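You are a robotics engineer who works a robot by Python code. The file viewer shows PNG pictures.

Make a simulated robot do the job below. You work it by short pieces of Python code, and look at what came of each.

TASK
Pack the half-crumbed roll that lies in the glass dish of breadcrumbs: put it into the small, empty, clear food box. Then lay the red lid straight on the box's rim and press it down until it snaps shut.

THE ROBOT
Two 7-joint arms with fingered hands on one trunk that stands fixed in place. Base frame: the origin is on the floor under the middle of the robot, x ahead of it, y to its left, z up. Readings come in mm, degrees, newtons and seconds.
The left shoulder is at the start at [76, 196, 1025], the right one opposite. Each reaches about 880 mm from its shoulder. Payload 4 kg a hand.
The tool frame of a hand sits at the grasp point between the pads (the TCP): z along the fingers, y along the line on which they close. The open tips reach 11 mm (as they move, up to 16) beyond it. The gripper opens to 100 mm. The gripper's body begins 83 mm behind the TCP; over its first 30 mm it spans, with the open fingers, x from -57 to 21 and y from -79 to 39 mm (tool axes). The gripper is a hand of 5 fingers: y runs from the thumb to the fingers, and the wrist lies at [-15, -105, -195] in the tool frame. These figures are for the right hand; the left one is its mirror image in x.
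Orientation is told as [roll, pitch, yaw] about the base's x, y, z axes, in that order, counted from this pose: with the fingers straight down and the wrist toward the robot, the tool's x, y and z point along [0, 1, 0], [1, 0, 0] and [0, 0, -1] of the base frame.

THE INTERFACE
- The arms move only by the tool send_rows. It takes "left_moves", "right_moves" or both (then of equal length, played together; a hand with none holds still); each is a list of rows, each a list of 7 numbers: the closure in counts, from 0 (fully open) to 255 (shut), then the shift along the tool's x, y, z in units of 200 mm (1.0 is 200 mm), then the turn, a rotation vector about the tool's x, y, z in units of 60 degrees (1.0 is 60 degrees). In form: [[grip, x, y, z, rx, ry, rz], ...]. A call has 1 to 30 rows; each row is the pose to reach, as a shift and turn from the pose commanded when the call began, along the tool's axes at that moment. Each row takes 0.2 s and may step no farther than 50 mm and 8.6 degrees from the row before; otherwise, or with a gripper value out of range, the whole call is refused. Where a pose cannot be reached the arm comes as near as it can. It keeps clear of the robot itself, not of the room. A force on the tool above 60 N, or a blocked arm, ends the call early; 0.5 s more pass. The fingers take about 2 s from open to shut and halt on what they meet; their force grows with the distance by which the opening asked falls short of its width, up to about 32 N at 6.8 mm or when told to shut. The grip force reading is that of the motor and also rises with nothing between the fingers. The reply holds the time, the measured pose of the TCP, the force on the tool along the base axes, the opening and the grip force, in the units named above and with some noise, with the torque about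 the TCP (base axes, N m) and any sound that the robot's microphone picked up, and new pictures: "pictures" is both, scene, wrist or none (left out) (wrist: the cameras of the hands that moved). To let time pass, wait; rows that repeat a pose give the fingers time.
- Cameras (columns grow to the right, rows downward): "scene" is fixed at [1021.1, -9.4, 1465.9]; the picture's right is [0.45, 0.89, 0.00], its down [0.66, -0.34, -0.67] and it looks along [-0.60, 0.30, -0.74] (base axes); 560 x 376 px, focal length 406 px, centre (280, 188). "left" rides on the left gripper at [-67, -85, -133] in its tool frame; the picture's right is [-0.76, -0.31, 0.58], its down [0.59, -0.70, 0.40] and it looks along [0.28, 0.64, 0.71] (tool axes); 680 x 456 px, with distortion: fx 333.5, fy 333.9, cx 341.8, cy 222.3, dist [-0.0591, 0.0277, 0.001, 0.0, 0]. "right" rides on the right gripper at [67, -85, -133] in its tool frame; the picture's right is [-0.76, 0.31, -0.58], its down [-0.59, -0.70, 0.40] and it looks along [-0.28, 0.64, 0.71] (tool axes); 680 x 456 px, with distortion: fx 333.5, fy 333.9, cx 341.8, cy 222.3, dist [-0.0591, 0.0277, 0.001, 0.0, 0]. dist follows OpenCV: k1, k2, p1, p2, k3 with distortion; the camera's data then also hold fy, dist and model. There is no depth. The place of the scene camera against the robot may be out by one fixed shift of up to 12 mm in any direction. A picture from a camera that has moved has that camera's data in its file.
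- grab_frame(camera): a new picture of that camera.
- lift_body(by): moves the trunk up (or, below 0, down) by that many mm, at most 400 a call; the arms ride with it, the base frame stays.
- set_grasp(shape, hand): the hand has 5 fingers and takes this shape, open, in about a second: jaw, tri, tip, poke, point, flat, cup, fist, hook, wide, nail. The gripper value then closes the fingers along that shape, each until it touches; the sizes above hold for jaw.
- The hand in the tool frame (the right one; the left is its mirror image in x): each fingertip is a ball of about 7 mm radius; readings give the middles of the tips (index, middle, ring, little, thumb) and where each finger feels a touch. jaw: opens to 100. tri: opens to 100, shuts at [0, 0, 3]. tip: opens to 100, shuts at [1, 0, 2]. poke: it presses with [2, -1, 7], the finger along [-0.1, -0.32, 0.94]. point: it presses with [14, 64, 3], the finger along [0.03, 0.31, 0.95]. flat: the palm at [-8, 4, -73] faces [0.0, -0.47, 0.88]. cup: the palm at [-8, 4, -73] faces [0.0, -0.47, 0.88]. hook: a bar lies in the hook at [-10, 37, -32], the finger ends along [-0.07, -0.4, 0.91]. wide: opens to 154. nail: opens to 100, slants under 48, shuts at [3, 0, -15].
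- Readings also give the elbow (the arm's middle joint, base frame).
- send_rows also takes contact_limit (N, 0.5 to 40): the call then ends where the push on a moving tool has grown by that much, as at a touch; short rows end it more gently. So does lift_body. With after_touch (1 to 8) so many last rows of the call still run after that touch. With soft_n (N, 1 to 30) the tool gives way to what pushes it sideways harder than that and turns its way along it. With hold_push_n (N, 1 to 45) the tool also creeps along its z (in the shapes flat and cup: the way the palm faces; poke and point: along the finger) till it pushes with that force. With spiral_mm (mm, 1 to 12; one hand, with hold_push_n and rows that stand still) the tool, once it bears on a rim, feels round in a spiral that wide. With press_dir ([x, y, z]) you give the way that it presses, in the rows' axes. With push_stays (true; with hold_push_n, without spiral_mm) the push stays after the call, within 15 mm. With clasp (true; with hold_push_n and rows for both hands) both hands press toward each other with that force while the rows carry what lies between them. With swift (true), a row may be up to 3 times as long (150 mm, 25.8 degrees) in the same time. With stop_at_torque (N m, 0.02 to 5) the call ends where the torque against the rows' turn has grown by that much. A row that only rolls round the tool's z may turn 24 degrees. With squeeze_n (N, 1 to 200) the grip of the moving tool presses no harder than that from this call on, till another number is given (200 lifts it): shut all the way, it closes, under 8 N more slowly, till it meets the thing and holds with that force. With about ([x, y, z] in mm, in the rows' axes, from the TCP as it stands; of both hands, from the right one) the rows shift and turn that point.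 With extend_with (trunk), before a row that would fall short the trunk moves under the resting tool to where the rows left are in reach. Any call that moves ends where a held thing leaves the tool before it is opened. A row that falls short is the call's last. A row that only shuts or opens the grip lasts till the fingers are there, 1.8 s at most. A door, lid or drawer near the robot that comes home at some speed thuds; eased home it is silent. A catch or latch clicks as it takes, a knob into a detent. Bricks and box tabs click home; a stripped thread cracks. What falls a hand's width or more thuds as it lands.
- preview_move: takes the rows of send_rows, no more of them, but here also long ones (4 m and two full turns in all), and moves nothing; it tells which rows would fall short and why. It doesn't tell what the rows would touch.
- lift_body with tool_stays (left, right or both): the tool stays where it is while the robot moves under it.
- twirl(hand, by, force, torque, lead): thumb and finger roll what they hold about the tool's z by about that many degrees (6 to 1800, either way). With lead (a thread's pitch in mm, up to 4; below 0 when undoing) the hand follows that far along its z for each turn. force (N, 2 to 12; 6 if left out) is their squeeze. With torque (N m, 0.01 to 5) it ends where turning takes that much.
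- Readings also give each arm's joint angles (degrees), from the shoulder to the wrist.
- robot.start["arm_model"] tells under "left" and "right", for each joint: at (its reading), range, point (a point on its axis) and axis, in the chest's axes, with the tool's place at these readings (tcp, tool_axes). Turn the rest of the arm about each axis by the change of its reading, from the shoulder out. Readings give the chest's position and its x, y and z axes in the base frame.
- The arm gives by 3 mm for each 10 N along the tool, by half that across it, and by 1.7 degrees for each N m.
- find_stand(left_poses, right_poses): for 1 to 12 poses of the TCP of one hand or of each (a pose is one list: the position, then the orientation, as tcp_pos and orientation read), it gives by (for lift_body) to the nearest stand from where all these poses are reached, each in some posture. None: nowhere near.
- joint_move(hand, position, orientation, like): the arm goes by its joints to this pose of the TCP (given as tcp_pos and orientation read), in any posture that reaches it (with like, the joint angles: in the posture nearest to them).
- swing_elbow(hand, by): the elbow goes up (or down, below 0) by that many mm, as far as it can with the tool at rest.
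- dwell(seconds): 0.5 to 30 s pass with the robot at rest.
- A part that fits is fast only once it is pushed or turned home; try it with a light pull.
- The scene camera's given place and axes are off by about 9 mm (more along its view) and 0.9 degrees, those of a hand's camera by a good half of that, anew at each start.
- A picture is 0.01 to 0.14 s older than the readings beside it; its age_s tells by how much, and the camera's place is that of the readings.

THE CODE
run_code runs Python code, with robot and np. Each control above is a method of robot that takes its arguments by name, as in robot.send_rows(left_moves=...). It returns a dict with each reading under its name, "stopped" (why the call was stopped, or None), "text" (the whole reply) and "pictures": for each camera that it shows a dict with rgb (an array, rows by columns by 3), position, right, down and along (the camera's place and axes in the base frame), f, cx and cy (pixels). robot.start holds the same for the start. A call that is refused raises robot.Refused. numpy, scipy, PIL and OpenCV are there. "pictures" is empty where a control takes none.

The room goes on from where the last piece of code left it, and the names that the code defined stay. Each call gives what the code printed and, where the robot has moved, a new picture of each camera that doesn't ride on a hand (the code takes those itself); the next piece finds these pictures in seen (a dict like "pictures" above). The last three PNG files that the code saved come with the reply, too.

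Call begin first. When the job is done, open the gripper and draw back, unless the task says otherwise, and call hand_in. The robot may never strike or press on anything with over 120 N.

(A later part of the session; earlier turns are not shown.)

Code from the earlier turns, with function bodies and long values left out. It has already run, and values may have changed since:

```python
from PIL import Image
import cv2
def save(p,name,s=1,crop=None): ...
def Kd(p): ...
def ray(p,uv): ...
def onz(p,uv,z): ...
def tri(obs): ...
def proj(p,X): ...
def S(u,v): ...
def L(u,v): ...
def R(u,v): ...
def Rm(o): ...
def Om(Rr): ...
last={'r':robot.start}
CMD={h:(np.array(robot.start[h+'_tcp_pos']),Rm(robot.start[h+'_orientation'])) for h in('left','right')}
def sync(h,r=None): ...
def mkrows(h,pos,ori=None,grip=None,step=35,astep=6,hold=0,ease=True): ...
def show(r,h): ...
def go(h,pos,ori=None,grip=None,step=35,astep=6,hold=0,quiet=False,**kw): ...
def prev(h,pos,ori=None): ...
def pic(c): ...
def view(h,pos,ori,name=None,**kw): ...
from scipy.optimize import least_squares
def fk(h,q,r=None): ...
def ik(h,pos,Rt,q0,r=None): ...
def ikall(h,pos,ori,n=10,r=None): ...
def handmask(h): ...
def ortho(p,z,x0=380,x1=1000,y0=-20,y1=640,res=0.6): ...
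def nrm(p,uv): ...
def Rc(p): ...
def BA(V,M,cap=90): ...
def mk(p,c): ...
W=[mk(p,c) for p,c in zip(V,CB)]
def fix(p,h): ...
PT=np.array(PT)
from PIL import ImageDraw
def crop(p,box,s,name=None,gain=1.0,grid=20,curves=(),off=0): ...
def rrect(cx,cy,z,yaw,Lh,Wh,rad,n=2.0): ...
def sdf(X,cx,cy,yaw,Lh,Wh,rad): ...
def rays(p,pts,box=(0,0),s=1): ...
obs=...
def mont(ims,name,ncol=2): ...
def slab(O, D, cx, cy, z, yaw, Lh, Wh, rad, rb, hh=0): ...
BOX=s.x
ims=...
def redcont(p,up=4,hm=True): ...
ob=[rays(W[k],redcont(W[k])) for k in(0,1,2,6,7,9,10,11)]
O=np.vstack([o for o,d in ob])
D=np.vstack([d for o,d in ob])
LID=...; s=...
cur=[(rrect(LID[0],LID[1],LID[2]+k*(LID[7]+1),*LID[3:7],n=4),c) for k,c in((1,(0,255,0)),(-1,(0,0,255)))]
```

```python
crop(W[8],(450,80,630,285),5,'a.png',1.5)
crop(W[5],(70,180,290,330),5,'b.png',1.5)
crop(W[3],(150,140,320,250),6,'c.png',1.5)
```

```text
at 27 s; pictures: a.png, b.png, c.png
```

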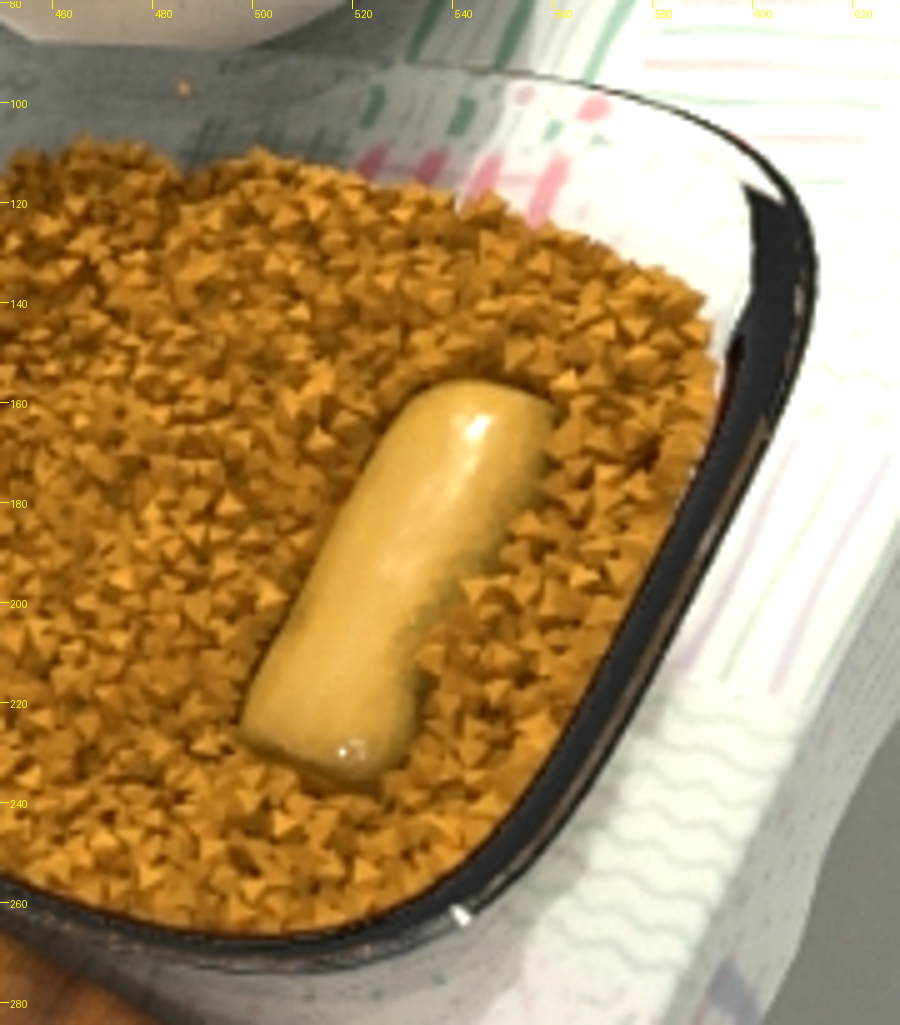

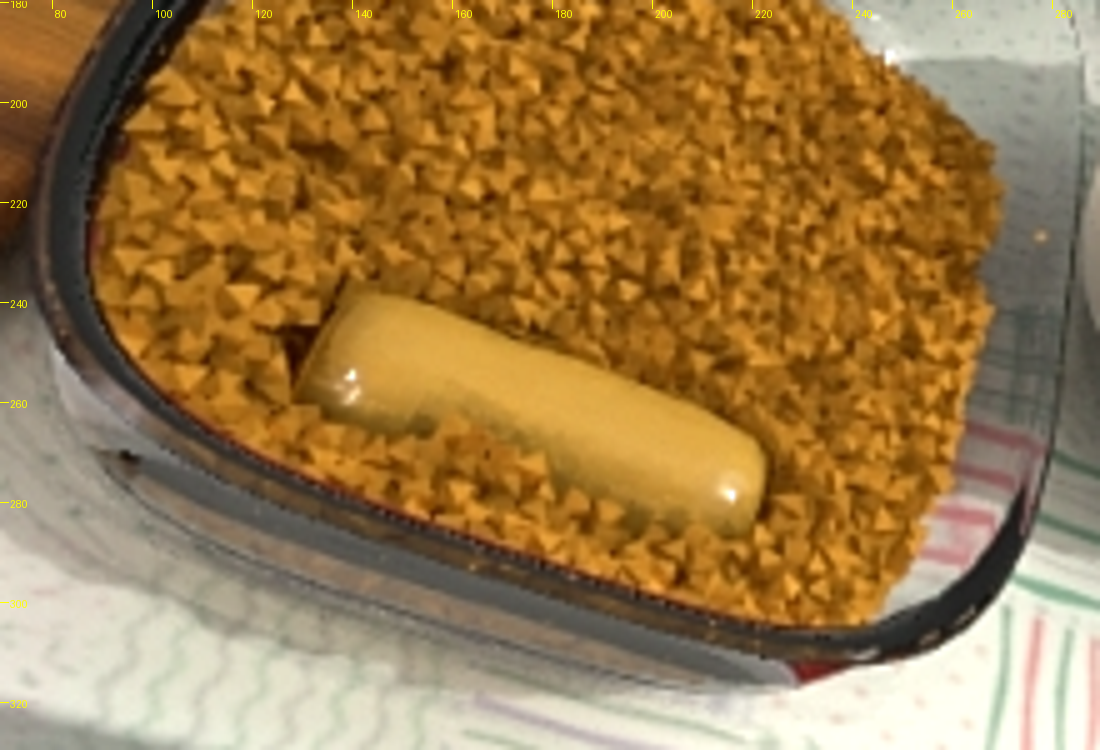

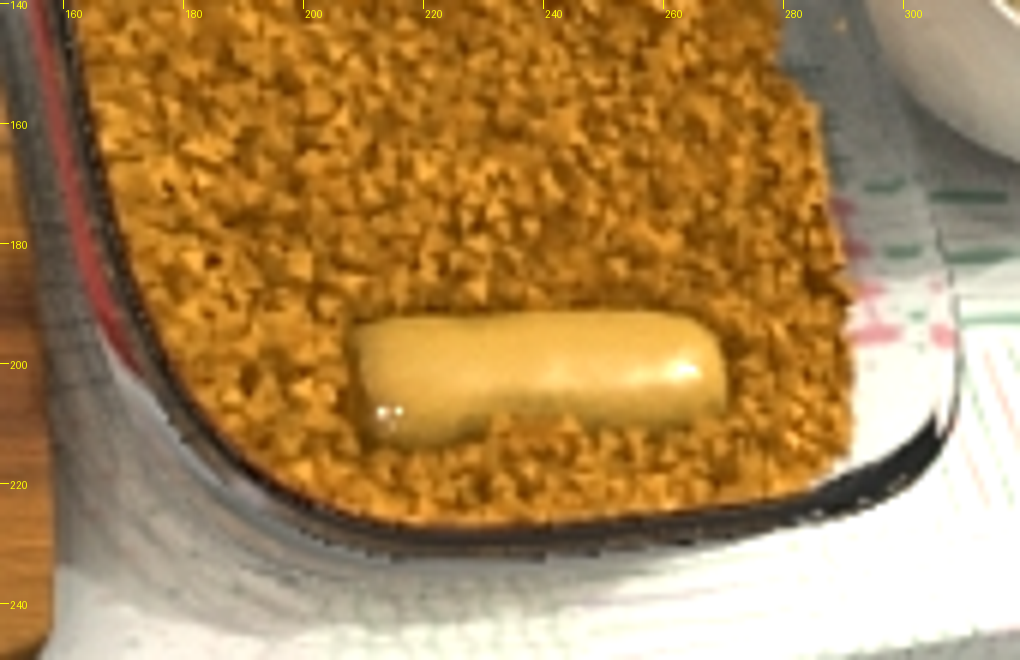

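```python
ob=[rays(W[8],[(243,725),(280,635),(330,530),(385,430),(425,389),(470,379),(530,391),(553,415),(545,460),(520,510),(418,710),(405,755),(370,783),(330,778),(280,755)],(450,80),5),
rays(W[5],[(345,288),(410,297),(500,330),(600,365),(690,400),(745,425),(767,465),(757,515),(298,392),(320,340)],(70,180),5),
rays(W[3],[(355,325),(420,315),(560,311),(660,313),(705,327),(725,365),(724,405),(358,390),(370,435),(410,449)],(150,140),6),
rays(W[11],[(150,594),(187,600),(185,630),(165,690),(150,715),(118,707),(122,670),(137,630)],(230,130),3)]
O=np.vstack([o for o,d in ob]);D=np.vstack([d for o,d in ob])
def cyl(O,D,x):
    cx,cy,cz,yaw,pit,Lh,r=x;a=np.array([np.cos(np.radians(yaw))*np.cos(np.radians(pit)),np.sin(np.radians(yaw))*np.cos(np.radians(pit)),np.sin(np.radians(pit))])
    c=np.array([cx,cy,cz]);t=((c-O)*D).sum(1)[:,None]+np.linspace(-50,50,401)[None]
    X=O[:,None]+D[:,None]*t[...,None]-c;u=X@a;rr=np.linalg.norm(X-u[...,None]*a,axis=-1)
    e=6;A=np.abs(u)-(Lh-e);B=rr-(r-e)
    return (np.hypot(np.maximum(A,0),np.maximum(B,0))+np.minimum(np.maximum(A,B),0)-e).min(1)
s=least_squares(lambda x:cyl(O,D,x),[793,115,778,-45,0,36,11],loss='soft_l1',f_scale=0.5);ROLL=s.x;print('roll',ROLL,s.fun)
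ob=[rays(W[8],[(400,62),(550,77),(680,112),(770,160),(815,250),(805,350),(745,500),(650,690),(560,835),(470,915),(380,960),(250,972),(120,950),(0,900)],(450,80),5),
rays(W[5],[(1082,150),(1072,300),(1050,450),(1020,570),(950,640),(860,663),(700,645),(500,590),(300,515),(150,425),(60,330),(35,240),(55,130),(110,20)],(70,180),5),
rays(W[3],[(935,225),(958,330),(950,440),(900,505),(800,530),(600,553),(420,560),(300,530),(200,450),(130,340),(80,200)],(150,140),6),
rays(W[8],[(527,295),(545,240),(600,155),(650,135)],(0,0),1.5),rays(W[5],[(235,168),(290,172),(350,205)],(0,0),1.5),rays(W[3],[(227,115),(255,97),(330,103)],(0,0),1.5)]
O=np.vstack([o for o,d in ob]);D=np.vstack([d for o,d in ob])
s=least_squares(lambda x:slab(O,D,*x,1.5),[830,160,795,-45,85,105,40],loss='soft_l1',f_scale=0.5);DISH=s.x;print('dish',DISH,s.fun)
U=np.array([np.cos(np.radians(ROLL[3])),np.sin(np.radians(ROLL[3])),0]);Vv=np.array([-U[1],U[0],0])
for d in range(-60,-20,5): print(d,[round(float(sdf(ROLL[:3]+Vv*d+U*k,*DISH[[0,1,3,4,5,6]])),1) for k in(-20,0,20)])
Q=PT-ROLL[:3];qu=Q@U;qv=Q@Vv
for v0 in range(-40,60,10):
    print(v0,[ (round(float(np.median(PT[m,2])),1) if m.sum() else None) for u0 in range(-60,60,20) for m in [(qu>u0)&(qu<u0+20)&(qv>v0)&(qv<v0+10)]])
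```

```text
roll [785.9 121.3 774.4 -46.2   1.1  36.   12.1] [-0.3  0.2  1.2  1.1 -0.5 -0.4  0.8  0.6 -0.7 -0.5  0.2  1.6  0.1 -1.4
 -1.7  1.8 -1.  -0.7 -0.1 -0.1 -0.6  0.6  2.   1.1  1.   0.4  0.1  0.4
 -0.4 -1.3 -0.5  0.3 -3.  -1.5  0.3  0.1  0.4  1.8  1.9 -1.  -1.7  0.1
 -0.1]
dish [831.4 165.2 801.  -45.5  81.9 109.7  52.5] [ 0.4 -0.8 -1.5  0.4 -0.1 -1.   0.   0.3 -0.   0.6  1.2 -0.  -0.   0.6
  0.2  1.5 -0.   0.4  0.7 -0.5 -0.2  1.1 -0.4 -1.   0.  -0.5 -1.   1.3
 -0.5 -1.8  0.8  1.6 -0.4  0.1 -0.3  0.8 -0.5 -1.1  1.6 -0.6 -2.   1.1
 -2.5 -0.3  0.8  0.   0.3 -1.6  1.1]
-60 [13.2, 13.5, 13.8]
-55 [8.2, 8.5, 8.8]
-50 [3.2, 3.5, 3.8]
-45 [-1.8, -1.5, -1.2]
-40 [-6.8, -6.5, -6.2]
-35 [-11.8, -11.5, -11.2]
-30 [-16.8, -16.5, -16.2]
-25 [-21.8, -21.5, -21.2]
-40 [748.3, None, None, None, None, 751.2]
-30 [778.6, None, 780.4, 783.4, None, 794.8]
-20 [783.4, 778.3, 782.7, 780.3, 780.8, 781.4]
-10 [788.0, 780.1, 784.2, 780.9, 778.0, None]
0 [788.9, 781.9, None, None, 781.5, 779.3]
10 [784.0, 775.4, 777.6, 773.6, 775.0, 781.0]
20 [781.3, 776.7, 778.0, 774.7, 778.2, 778.9]
30 [780.5, 779.1, 777.9, 777.7, 776.7, 777.8]
40 [780.4, 779.8, 780.9, 778.8, 778.0, 783.7]
50 [778.6, 780.9, 777.0, 780.7, 777.4, 781.2]
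at 27 s; pictures: none, as the robot has not moved
```

```python
for uv in [(280,178),(175,157),(310,110),(465,140),(465,185)]: print(uv,onz(W[11],uv,0))
go('left',[560,400,980],[0,0,30])
for pos in ([560,400,980],[520,480,960],[600,330,960]):
    print(pos);ikall('left',pos,[0,0,35],14)
print(last['r']['left_joint angles'])
```

```text
(280, 178) [-223.2  646.2    0. ]
(175, 157) [-600.1  222.5    0. ]
(310, 110) [-641.5 1058.2    0. ]
(465, 140) [ -31.2 1695.8    0. ]
(465, 185) [ 224.3 1448.9    0. ]
left pos [561.1, 401.8, 978.4] ori [0.0, 0.2, 30.0] F [-0.5, -0.1, -0.1] T [0.06, 0.0, -0.03] w 100.0 ff 0.1 stopped None t 28.9
[560, 400, 980]
    [ 152.   64.  -82.   96. -104.  114. -124.] 1 elbow [272. 491. 964.]
    [ 129.  -17.   50.   96.  -83. -106.  -43.] 6 elbow [454. 117. 960.]
    [  15.  126.   36.   96.  -82.   89. -123.] 21 elbow [ 191.  464. 1059.]
    [ 151.   64.  -80.   96.   75. -115.   55.] 0 elbow [275. 491. 961.]
    [ 18. 127.  33.  96. 100. -86.  57.] 20 elbow [ 185.  458. 1068.]
[520, 480, 960]
    [  33.  121.   16.   97.  -82.   84. -133.] 26 elbow [ 135.  485. 1036.]
    [136. -11.  60.  97. -86. -98. -54.] 12 elbow [448. 158. 994.]
    [ 32. 120.  17.  97.  97. -85.  47.] 27 elbow [ 137.  488. 1031.]
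[600, 330, 960]
    [ 152.   56.  -88.   96. -102.  109. -114.] 6 elbow [306. 463. 985.]
    [ 118.  -20.   39.   96.  -75. -113.  -32.] 2 elbow [462.  94. 902.]
    [   2.  131.   48.   96.  -84.   88. -113.] 16 elbow [ 243.  440. 1068.]
    [ 150.   56.  -86.   96.   78. -110.   66.] 5 elbow [309. 463. 982.]
    [  1. 130.  50.  96.  95. -90.  67.] 17 elbow [ 246.  443. 1064.]
[6.2, 118.8, 52.0, 95.8, 92.4, -94.7, 52.6]
at 29 s; pictures: scene
```

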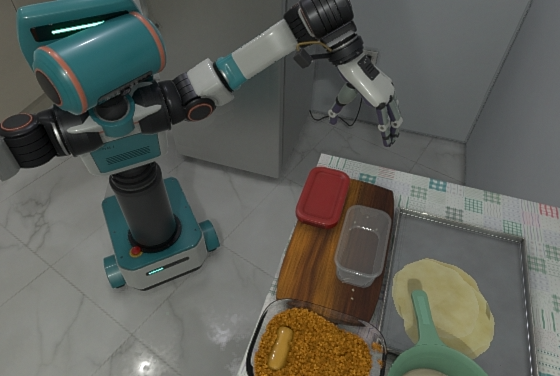

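```python
q,e,m=ik('left',np.array([650,320,975.]),Rm([0,0,44]),np.array([145,45,-92,85,75,-103,75.]));print(q,e,m)
r=robot.joint_move(hand='left',position=[650,320,975],orientation=[0,0,44],like=[float(x) for x in q]);last['r']=r;sync('left');sync('right');print(r['text'])
```

```text
[ 152.1   46.   -93.    82.3   75.6 -109.4   69.6] 0.005985451069907957 5.604332813755931
Traceback (most recent call last):
  File "code18", line 3, in <module>
    r=robot.joint_move(hand='left',position=[650,320,975],orientation=[0,0,44],like=[float(x) for x in q]);last['r']=r;sync('left');sync('right');print(r['text'])
Refused: it found no way there; nothing moved
at 29 s; pictures: scene
```

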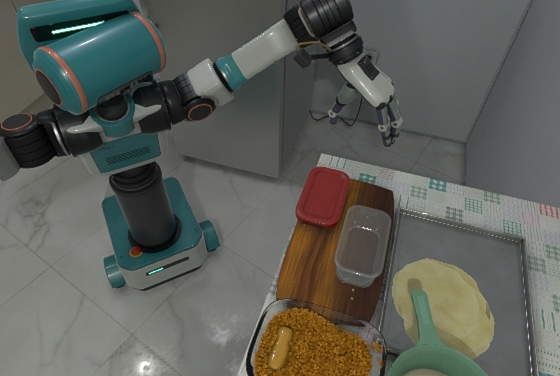

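```python
def jpath(h,qa,qb,n=7):
    pa=fk(h,qa)[0];pb=fk(h,qb)[0]
    for f in np.linspace(0,1,n):
        q=np.array(qa)*(1-f)+np.array(qb)*f;p,Rr,pts=fk(h,q)
        print('  ',q.round(),p.round(),Om(Rr).round(),'elb',pts[3].round(),'dev',np.linalg.norm(p-(pa*(1-f)+pb*f)).round())
q0=np.array(last['r']['left_joint angles'])
jpath('left',q0,q)
qa,e,m=ik('left',np.array([520,520,960.]),Rm([0,0,44]),q0);print(qa,e,m)
for q2 in(100,):
    qa=np.array([10,100,55,92,92,-100,55.]);qb=np.array([150,80,-85,92,85,-105,55.])
    jpath('left',qa,qb)
```

```text
[  6. 119.  52.  96.  92. -95.  53.] [560. 401. 979.] [-0.  0. 30.] elb [ 210.  485. 1022.] dev 0.0
   [ 31. 107.  28.  94.  90. -97.  55.] [506. 517. 945.] [-10.   6.  46.] elb [150. 520. 964.] dev 150.0
   [  55.   95.    4.   91.   87. -100.   58.] [498. 553. 873.] [-18.  16.  51.] elb [148. 537. 890.] dev 227.0
   [  79.   82.  -20.   89.   84. -102.   61.] [543. 516. 820.] [-22.  24.  48.] elb [200. 534. 842.] dev 229.0
   [ 103.   70.  -45.   87.   81. -104.   64.] [605. 437. 824.] [-20.  24.  42.] elb [275. 511. 848.] dev 177.0
   [ 128.   58.  -69.   85.   78. -107.   67.] [645. 360. 880.] [-11.  16.  40.] elb [333. 472. 912.] dev 99.0
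   [ 152.   46.  -93.   82.   76. -109.   70.] [650. 320. 975.] [-0. -0. 44.] elb [ 341.  421. 1012.] dev 0.0
[ 30.6 119.5  16.9  92.7  93.  -87.6  50.5] 0.004799932119169115 27.413951651375058
   [  10.  100.   55.   92.   92. -100.   55.] [517. 490. 944.] [-19.  10.  39.] elb [173. 529. 928.] dev 0.0
   [  33.   97.   32.   92.   91. -101.   55.] [495. 521. 927.] [-20.  11.  43.] elb [153. 535. 909.] dev 42.0
   [  57.   93.    8.   92.   90. -102.   55.] [489. 534. 904.] [-22.  14.  45.] elb [149. 538. 887.] dev 65.0
   [  80.   90.  -15.   92.   88. -102.   55.] [498. 530. 886.] [-23.  16.  43.] elb [160. 539. 870.] dev 67.0
   [ 103.   87.  -38.   92.   87. -103.   55.] [514. 513. 880.] [-22.  16.  41.] elb [179. 537. 867.] dev 53.0
   [ 127.   83.  -62.   92.   86. -104.   55.] [529. 495. 891.] [-19.  15.  39.] elb [198. 533. 879.] dev 30.0
   [ 150.   80.  -85.   92.   85. -105.   55.] [535. 485. 914.] [-15.  12.  40.] elb [207. 528. 906.] dev 0.0
at 29 s; pictures: none, as the robot has not moved
```

```python
def upd(r):
    last['r']=r;sync('left');sync('right');return r
r=upd(robot.lift_body(by=100));show(r,'left');print(r['left_joint angles'])
def jq(h,q):
    p,Rr,_=fk(h,np.array(q,float))
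    r=upd(robot.joint_move(hand=h,position=[float(x) for x in p],orientation=[float(x) for x in Om(Rr)],like=[float(x) for x in q]))
    show(r,h);print(r[h+'_joint angles'],r[h+'_elbow']);return r
for q in ([15,102,50,92,92,-98,55],[80,90,-15,92,88,-100,55],[145,72,-85,90,82,-102,60]):
    jq('left',q)
```

```text
left pos [561.9, 401.3, 1076.1] ori [0.1, -0.1, 30.0] F [-0.2, 0.4, 0.0] T [0.01, 0.0, -0.01] w 100.0 ff 0.2 stopped None t 30.7
[3.1, 129.3, 34.8, 89.5, 101.1, -81.1, 50.0]
left pos [463.7, 490.7, 1110.6] ori [-23.8, 0.8, 39.1] F [0.0, 0.0, 0.3] T [-0.03, 0.0, -0.03] w 100.0 ff 0.1 stopped None t 32.5
[40.2, 116.7, 8.1, 92.1, 108.4, -80.1, 51.5] [55.9, 502.3, 1113.1]
left pos [459.5, 530.6, 1043.7] ori [-29.9, 8.1, 42.2] F [-0.3, -0.1, 0.1] T [-0.01, -0.02, -0.04] w 100.0 ff 0.0 stopped None t 33.7
[52.2, 113.3, -12.0, 91.9, 111.3, -75.3, 51.0] [43.6, 515.8, 1075.3]
Traceback (most recent call last):
  File "code20", line 10, in <module>
    jq('left',q)
    ~~^^^^^^^^^^
  File "code20", line 7, in jq
    r=upd(robot.joint_move(hand=h,position=[float(x) for x in p],orientation=[float(x) for x in Om(Rr)],like=[float(x) for x in q]))
          ~~~~~~~~~~~~~~~~^^^^^^^^^^^^^^^^^^^^^^^^^^^^^^^^^^^^^^^^^^^^^^^^^^^^^^^^^^^^^^^^^^^^^^^^^^^^^^^^^^^^^^^^^^^^^^^^^^^^^^^^^
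Refused: it found no way there; nothing moved
at 34 s; pictures: scene
```

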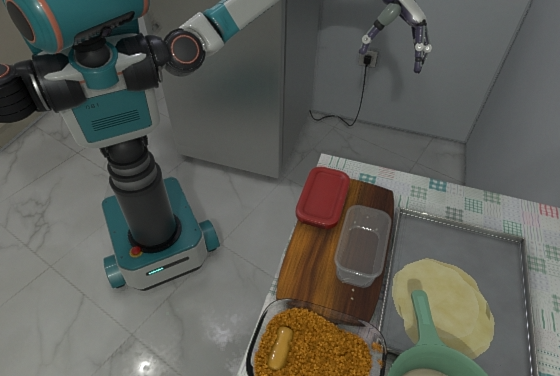

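```python
r=upd(robot.swing_elbow(hand='left',by=-170));print(r['text'])
```

```text
clock: 35.0
left_tcp_pos: [459.8, 530.7, 1043.7]
left_orientation: [-29.8, 8.1, 42.3]
left_force: [0.7, 0.7, 0.0]
left_ft_torque: [0.02, 0.0, 0.01]
left_gripper_width: 100.0
left_finger_force: 0.1
left_shape: jaw
left_fingertips: [[-5.6, 54.5, 0.4], [11.4, 57.3, 4.2], [27.3, 57.9, -0.2], [43.1, 53.1, -20.9], [0.8, -58.1, 2.8]]
left_joint angles: [62.0, 91.6, 0.9, 92.1, 89.5, -98.0, 55.3]
left_elbow: [113.0, 539.5, 984.8]
left hand out of reach, approached as far as the arm can: row 1
right_tcp_pos: [429.7, -280.6, 1009.2]
right_orientation: [0.0, 0.0, 0.0]
right_force: [-0.2, 0.1, 0.4]
right_ft_torque: [-0.01, -0.03, 0.02]
right_gripper_width: 99.9
right_finger_force: 0.1
right_shape: jaw
right_fingertips: [[5.1, 55.1, 0.9], [-11.5, 57.8, 4.8], [-27.5, 56.4, 0.0], [-42.8, 53.3, -21.4], [0.0, -58.1, 2.6]]
right_joint angles: [105.6, 67.6, -34.5, 126.8, -88.4, 114.5, -127.1]
right_elbow: [241.6, -506.7, 980.1]
trunk travel left (down, up): [-155.0, 592.0]
chest position: [79.9, -0.3, 960.5]
chest axes: [[0.9645, 0.0, -0.264], [0.0, 1.0, 0.0], [0.264, 0.0, 0.9645]]
at 35 s; pictures: scene
```

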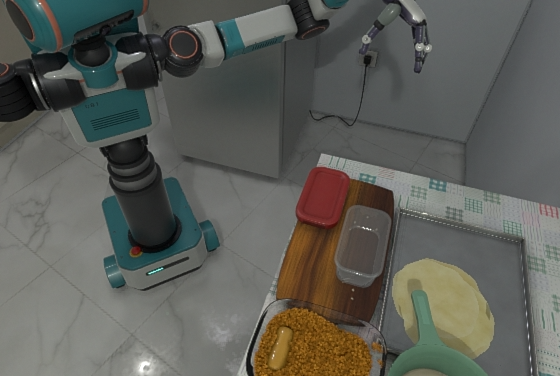

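```python
r=upd(robot.swing_elbow(hand='left',by=-80));show(r,'left');print(r['left_joint angles'],r['left_elbow'])
prev('left',[600,420,1000],[-25,8,42])
prev('left',[700,250,960],[-10,0,44])
prev('left',[740,170,920],[0,0,44])
```

```text
left pos [459.6, 530.6, 1043.8] ori [-29.8, 8.1, 42.3] F [0.7, 0.2, 0.3] T [-0.02, 0.01, 0.02] w 100.0 ff 0.1 stopped None t 36.1
[72.4, 75.6, 7.3, 92.1, 73.3, -115.1, 52.6] [184.0, 527.4, 933.1]
every row is in reach
left fingertips at the last pose, as now bent (base frame): [[645.0, 453.0, 996.0], [636.0, 463.0, 985.0], [625.0, 476.0, 981.0], [607.0, 491.0, 994.0], [558.0, 381.0, 1006.0]]
every row is in reach
left fingertips at the last pose, as now bent (base frame): [[744.0, 284.0, 962.0], [734.0, 297.0, 955.0], [723.0, 310.0, 956.0], [706.0, 320.0, 974.0], [658.0, 209.0, 958.0]]
every row is in reach
left fingertips at the last pose, as now bent (base frame): [[784.0, 204.0, 921.0], [773.0, 217.0, 917.0], [762.0, 230.0, 921.0], [748.0, 237.0, 942.0], [698.0, 130.0, 918.0]]
at 36 s; pictures: scene
```

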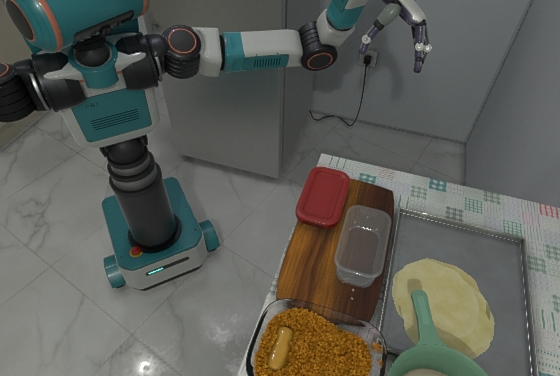

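```python
r=go('left',[600,420,1000],[-25,8,42],step=25);print(r['left_joint angles'],r['left_elbow'])
r=go('left',[660,280,930],[0,0,44],step=25);print(r['left_joint angles'],r['left_elbow'])
r=robot.set_grasp(shape='tri',hand='left');last['r']=r;print(r['left_fingertips'])
r=go('left',CMD['left'][0],grip=160,hold=2);print(r['left_fingertips'])
p=fix(pic('scene'),'scene');crop(p,(220,60,400,260),5,'a.png',1.5)
save(pic('left'),'b.png',1.5)
```

```text
left pos [601.0, 420.4, 1001.0] ori [-25.1, 7.9, 42.0] F [1.0, 0.3, -0.8] T [0.03, 0.05, -0.01] w 100.0 ff 0.1 stopped None t 38.2
[94.7, 62.8, -31.1, 91.7, 65.4, -105.6, 65.0] [270.4, 494.5, 943.3]
left pos [661.1, 280.1, 931.6] ori [0.1, -0.3, 43.9] F [-0.1, -0.4, -1.3] T [0.01, 0.0, 0.01] w 100.0 ff 0.1 stopped None t 40.7
[114.6, 44.8, -74.2, 91.3, 57.7, -108.9, 78.3] [357.8, 417.4, 1002.5]
[[-8.9, 55.7, -0.1], [9.4, 57.6, 4.5], [24.4, -16.8, -38.7], [35.6, -13.1, -40.4], [0.8, -58.1, 2.8]]
left pos [660.1, 278.4, 929.8] ori [0.1, -0.3, 43.9] F [0.9, 0.0, 0.3] T [-0.03, 0.0, 0.02] w 37.6 ff 0.1 stopped None t 44.5
[[-7.4, 26.0, 3.9], [7.6, 25.0, 4.1], [23.5, -16.0, -40.9], [33.3, -16.0, -48.9], [-0.1, -27.1, 3.6]]
at 45 s; pictures: scene, a.png, b.png
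```

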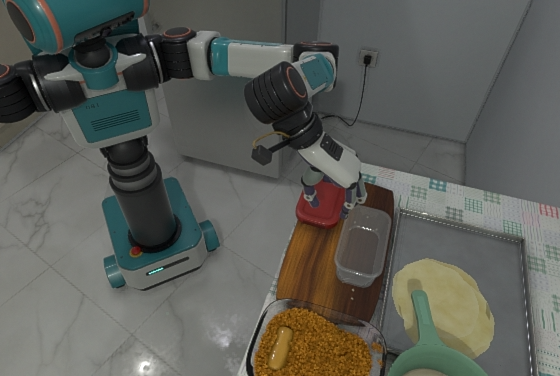

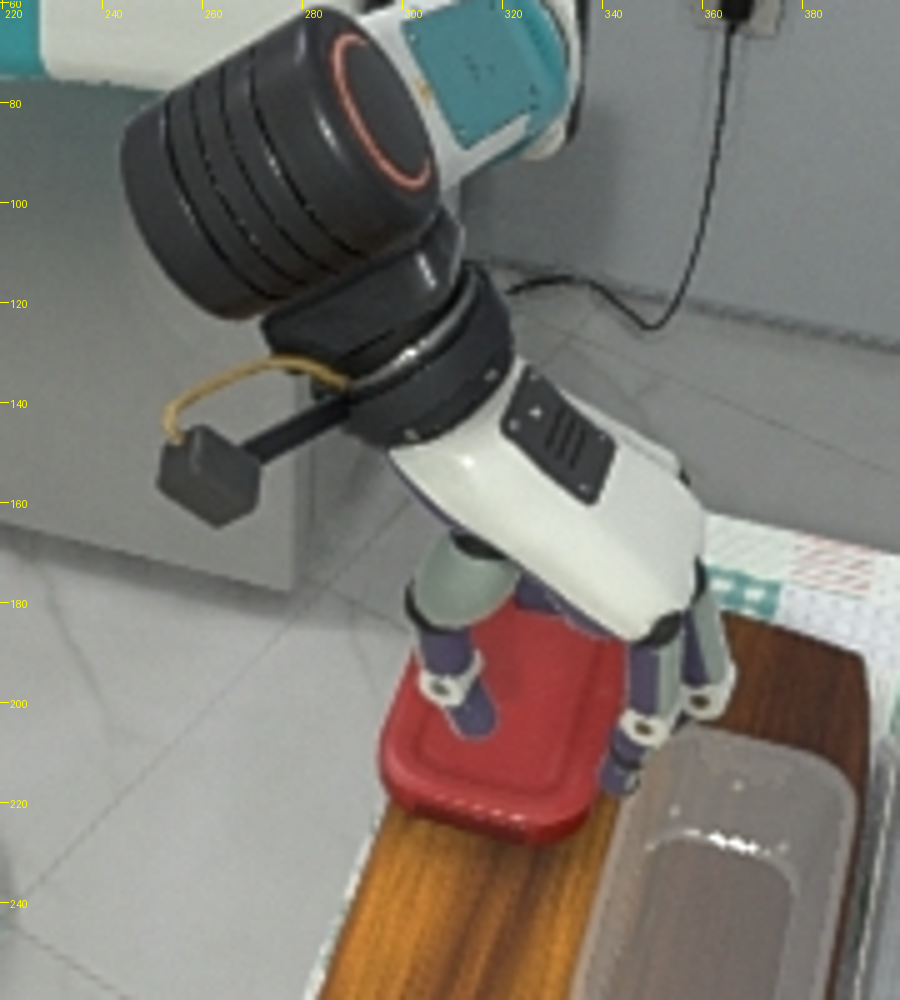

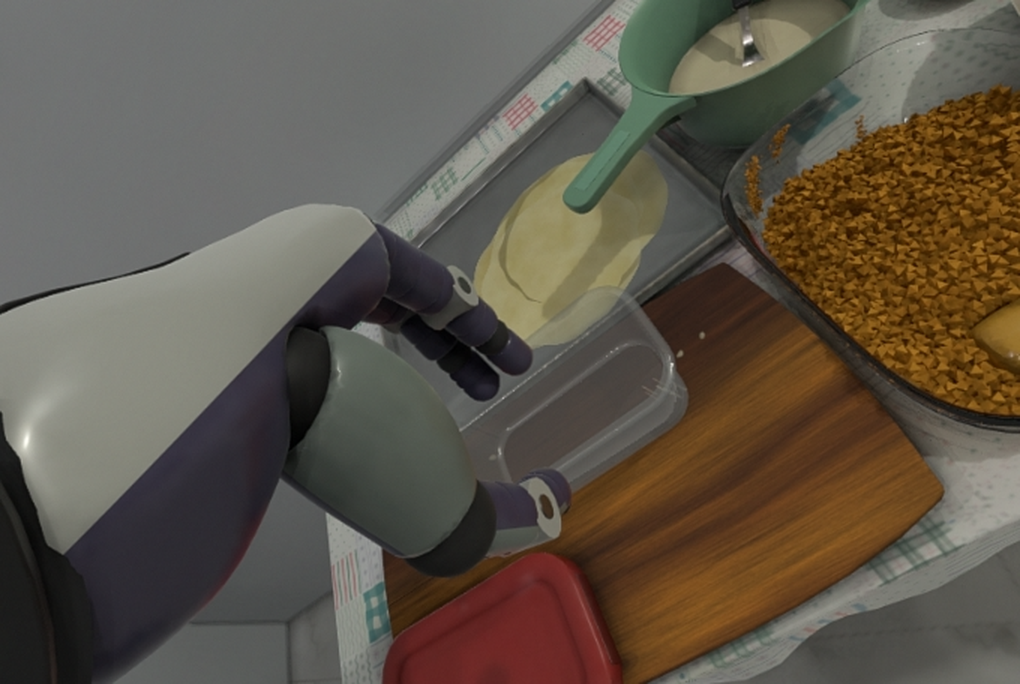

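```python
def plane(p,o,ex,ey,xr,yr,res=0.2,gain=1.5,grid=10):
    xs=np.arange(*xr,res);ys=np.arange(*yr,res);X,Y=np.meshgrid(xs,ys)
    Pn=np.array(o)+X[...,None]*ex+Y[...,None]*ey
    D=Pn-np.array(p['position'])
    a=D@np.array(p['along']);x=D@np.array(p['right'])/a;y=D@np.array(p['down'])/a
    K,d=Kd(p);r2=x*x+y*y;k=1+d[0]*r2+d[1]*r2*r2
    u=K[0,0]*(x*k+2*d[2]*x*y)+K[0,2];v=K[1,1]*(y*k+d[2]*(r2+2*y*y))+K[1,2]
    im=cv2.remap(np.asarray(p['rgb']).astype(np.uint8),u.astype(np.float32),v.astype(np.float32),cv2.INTER_CUBIC)
    im=Image.fromarray(np.clip(im*float(gain),0,255).astype(np.uint8));dr=ImageDraw.Draw(im)
    if grid:
        for gx in range(int(np.ceil(xr[0]/grid)*grid),int(xr[1]),grid):
            dr.text(((gx-xr[0])/res,0),str(gx),fill=(255,255,0))
            for gy in range(int(np.ceil(yr[0]/grid)*grid),int(yr[1]),grid):
                a_,b_=(gx-xr[0])/res,(gy-yr[0])/res;dr.ellipse([a_-1,b_-1,a_+1,b_+1],fill=(255,255,0))
        for gy in range(int(np.ceil(yr[0]/grid)*grid),int(yr[1]),grid): dr.text((0,(gy-yr[0])/res),str(gy),fill=(255,255,0))
    return im
def pose(r=None,h='left'):
    r=r or last['r'];return np.array(r[h+'_tcp_pos']),Rm(r[h+'_orientation'])
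t,Rt=pose()
plane(p,t-5*Rt[:,0],Rt[:,1],Rt[:,2],(-100,90),(-130,30)).save('a.png')
pl=fix(pic('left'),'left')
tips=np.array(last['r']['left_fingertips'])@Rt.T+t
def ball(p,c,r=7):
    v=c-p['position'];v/=np.linalg.norm(v);a=np.cross(v,[0,0,1.]);a/=np.linalg.norm(a);b=np.cross(v,a)
    th=np.linspace(0,2*np.pi,24)[:,None];return c+r*(np.cos(th)*a+np.sin(th)*b)
crop(pl,(270,170,420,390),4,'b.png',2,curves=[(ball(pl,tips[k]),(0,255,0)) for k in(0,1,4)])
crop(p,(280,170,380,240),8,'c.png',1.5,curves=[(ball(p,tips[k]),(0,255,0)) for k in(0,1,4)])
```

```text
at 45 s; pictures: a.png, b.png, c.png
```

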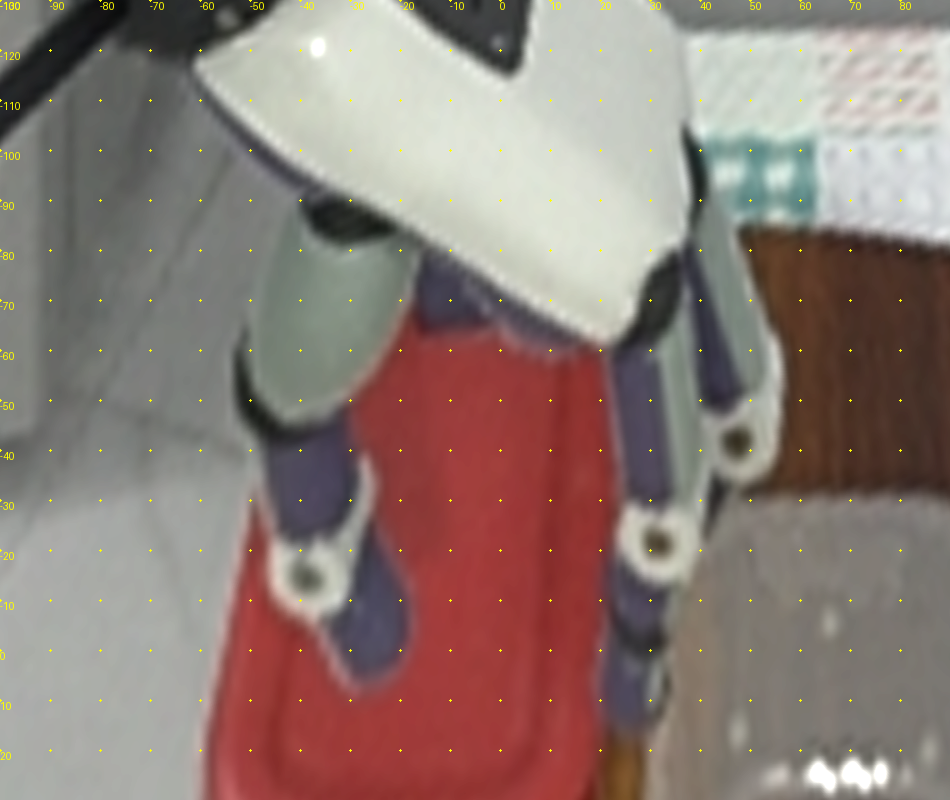

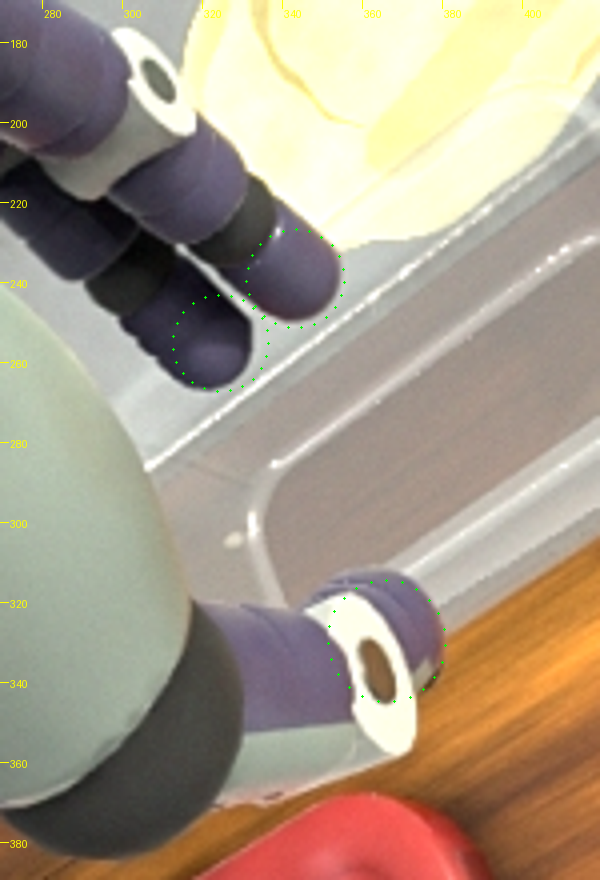

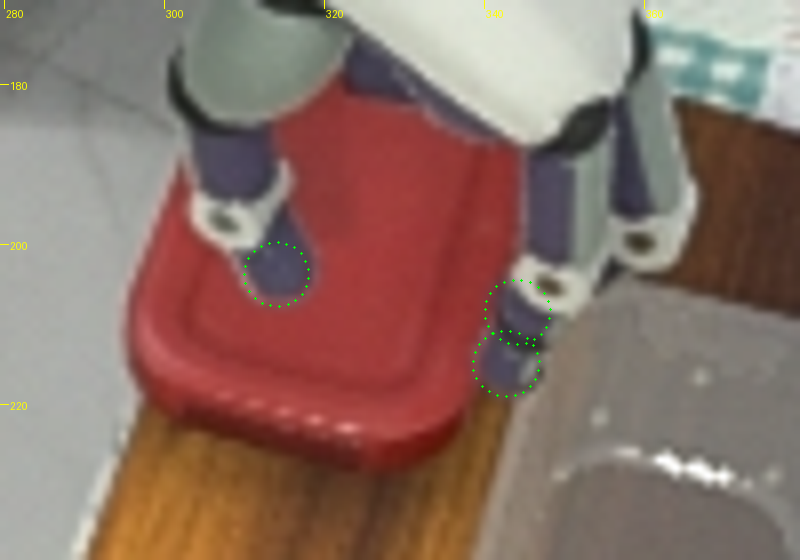

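```python
q0=np.array(last['r']['left_joint angles'])
for pos in ([786,121,775],[786,121,880],[688,350,890],[688,350,785]):
    q,e,m=ik('left',np.array(pos,float),Rm([0,0,-46]),q0);print(pos,q.round(),round(e,1),round(m),fk('left',q)[2][3].round())
prev('left',[786,121,880],[0,0,-46])
prev('left',[786,121,775],[0,0,-46])
prev('left',[688,350,785],[0,0,-46])
print(robot.find_stand(left_poses=[[786,121,775,0,0,-46],[786,121,880,0,0,-46],[688,350,890,0,0,-46],[688,350,785,0,0,-46]])['text'])
```

```text
[786, 121, 775] [ 97.  23. -65.  50.  84. -67. -24.] 0.0 46 [425. 304. 918.]
[786, 121, 880] [108.  20. -66.  43.  88. -75. -25.] 0.0 40 [431. 287. 980.]
[688, 350, 890] [107.  53. -68.  63. 101. -81. -35.] 0.0 34 [329. 452. 972.]
[688, 350, 785] [ 92.  55. -61.  69.  98. -73. -37.] 0.0 42 [315. 462. 915.]
every row is in reach
left fingertips at the last pose, as now bent (base frame): [[798.0, 96.0, 877.0], [809.0, 108.0, 877.0], [791.0, 148.0, 922.0], [798.0, 155.0, 930.0], [767.0, 140.0, 878.0]]
every row is in reach
left fingertips at the last pose, as now bent (base frame): [[798.0, 96.0, 772.0], [809.0, 108.0, 772.0], [791.0, 148.0, 817.0], [799.0, 155.0, 825.0], [767.0, 140.0, 773.0]]
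every row is in reach
left fingertips at the last pose, as now bent (base frame): [[701.0, 326.0, 782.0], [712.0, 337.0, 782.0], [694.0, 377.0, 827.0], [701.0, 384.0, 835.0], [670.0, 369.0, 783.0]]
by: -100.0
at 45 s; pictures: scene
```

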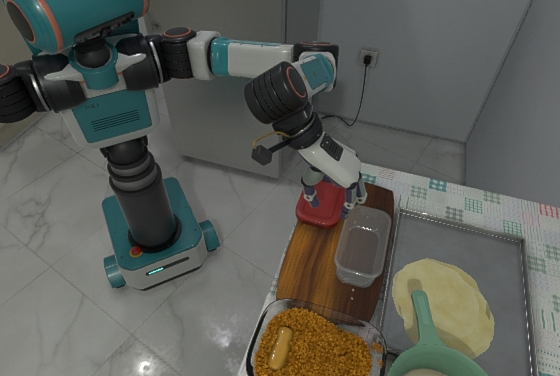

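```python
r=go('left',[700,230,920],[0,0,-46],grip=36)
r=upd(robot.lift_body(by=-70,tool_stays='left'));show(r,'left')
p1=view('left',[740,180,880],[0,0,-46],'a.png')
p2=view('left',[786,121,850],[0,0,-46],'b.png');print(last['r']['left_fingertips'],last['r']['left_elbow'])
ps=fix(pic('scene'),'scene');crop(ps,(200,220,400,376),5,'c.png',1.5)
```

```text
left pos [698.5, 230.5, 921.0] ori [0.0, 0.0, -46.0] F [0.1, 0.5, 0.2] T [0.0, -0.01, -0.01] w 86.1 ff 0.0 stopped None t 48.2
left pos [698.9, 230.5, 920.9] ori [0.0, -0.1, -46.3] F [-0.4, 0.8, -0.7] T [0.0, -0.01, -0.01] w 86.1 ff 0.0 stopped None t 50.0
left pos [739.0, 179.0, 879.3] ori [0.1, 0.0, -45.7] F [0.7, 0.2, 0.9] T [-0.01, -0.01, -0.01] w 86.1 ff 0.0 stopped None t 51.0
view 12 [ 632.6  194.2 1013. ] [115.9, 35.1, -62.4, 65.2, 90.7, -83.9, -15.0]
left pos [787.4, 121.7, 849.1] ori [0.0, 0.1, -45.7] F [0.6, -0.2, 0.2] T [0.04, -0.03, -0.03] w 86.1 ff 0.1 stopped None t 52.5
view 13 [680.1 135.1 982.6] [115.2, 23.2, -63.7, 51.1, 87.1, -79.3, -18.7]
[[-9.1, 49.4, 1.9], [8.1, 49.7, 3.8], [23.5, -16.0, -40.9], [33.3, -16.0, -48.9], [-0.7, -51.4, 2.9]] [447.4, 305.4, 921.0]
at 53 s; pictures: scene, a.png, b.png, c.png
```

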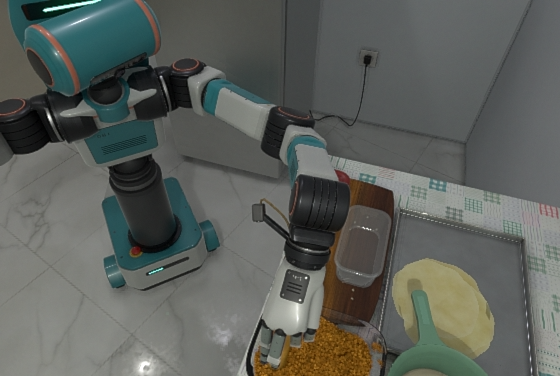

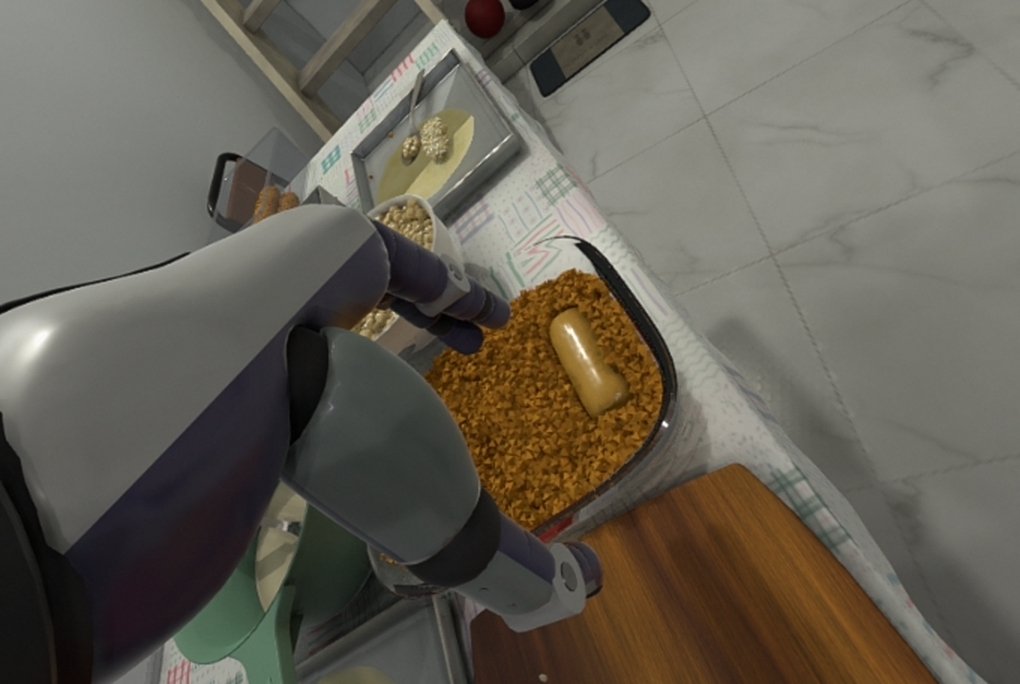

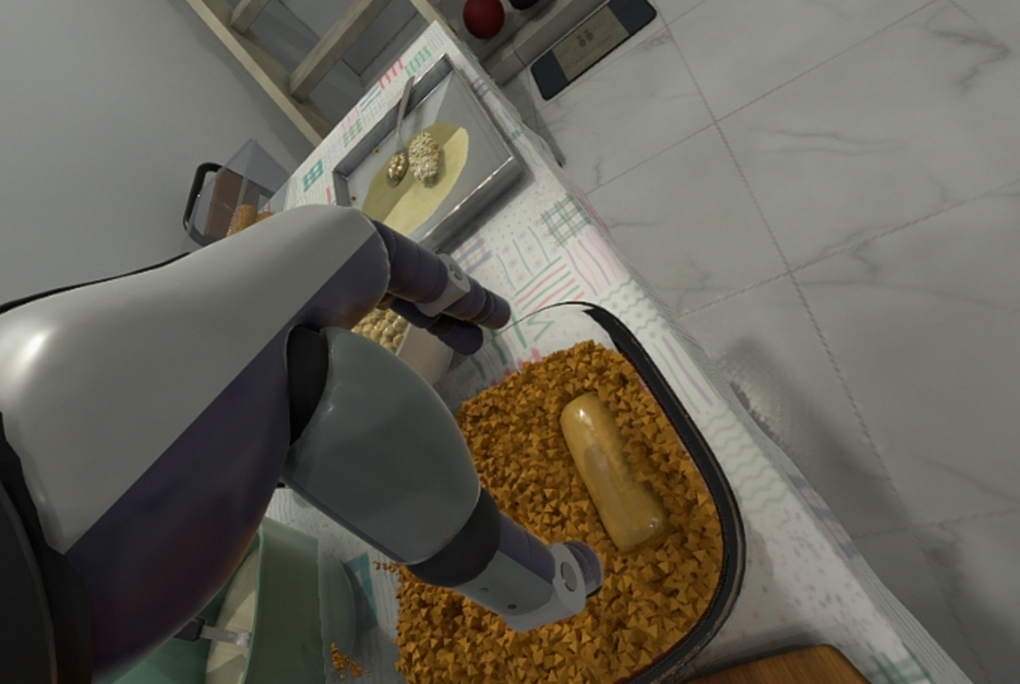

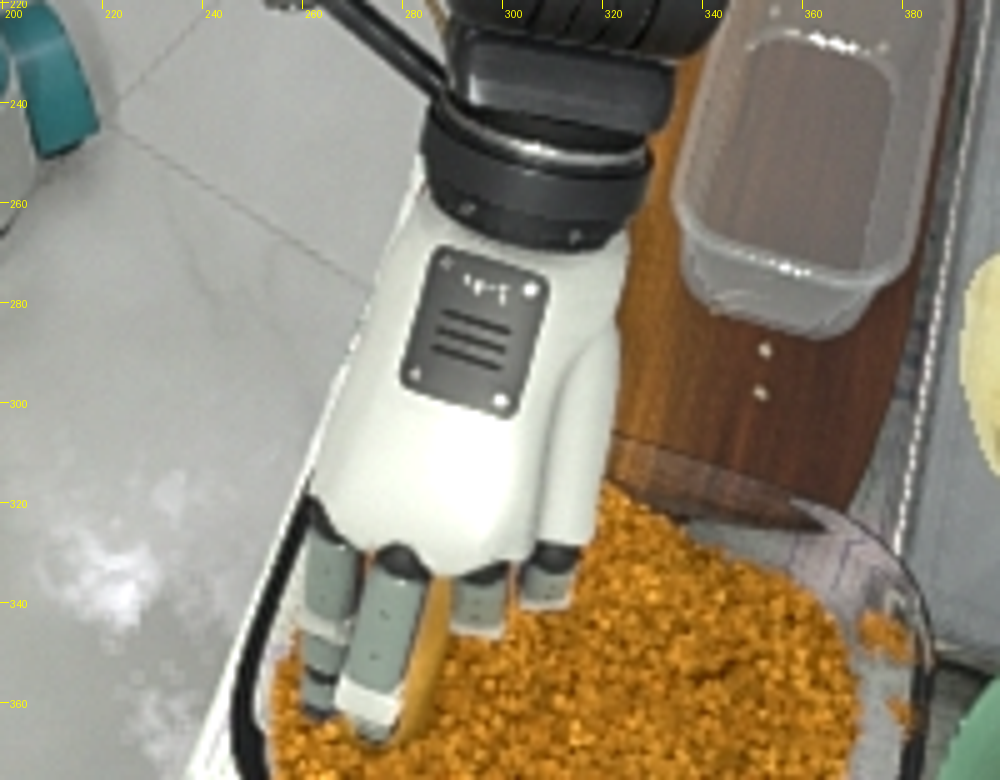

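```python
w12=fix(p1,'left');w13=fix(p2,'left')
U=np.array([np.cos(np.radians(-46)),np.sin(np.radians(-46)),0]);Vv=np.array([-U[1],U[0],0])
c=np.array([786,121,777.])
ims=[plane(w,c,U,-Vv,(-75,75),(-35,55),res=0.22,gain=1.6) for w in(w13,w12,W[8],W[5],W[3],W[11])]
mont(ims,'a.png')
crop(w13,(355,245,465,385),7,'b.png',1.8)
```

```text
at 53 s; pictures: a.png, b.png
```

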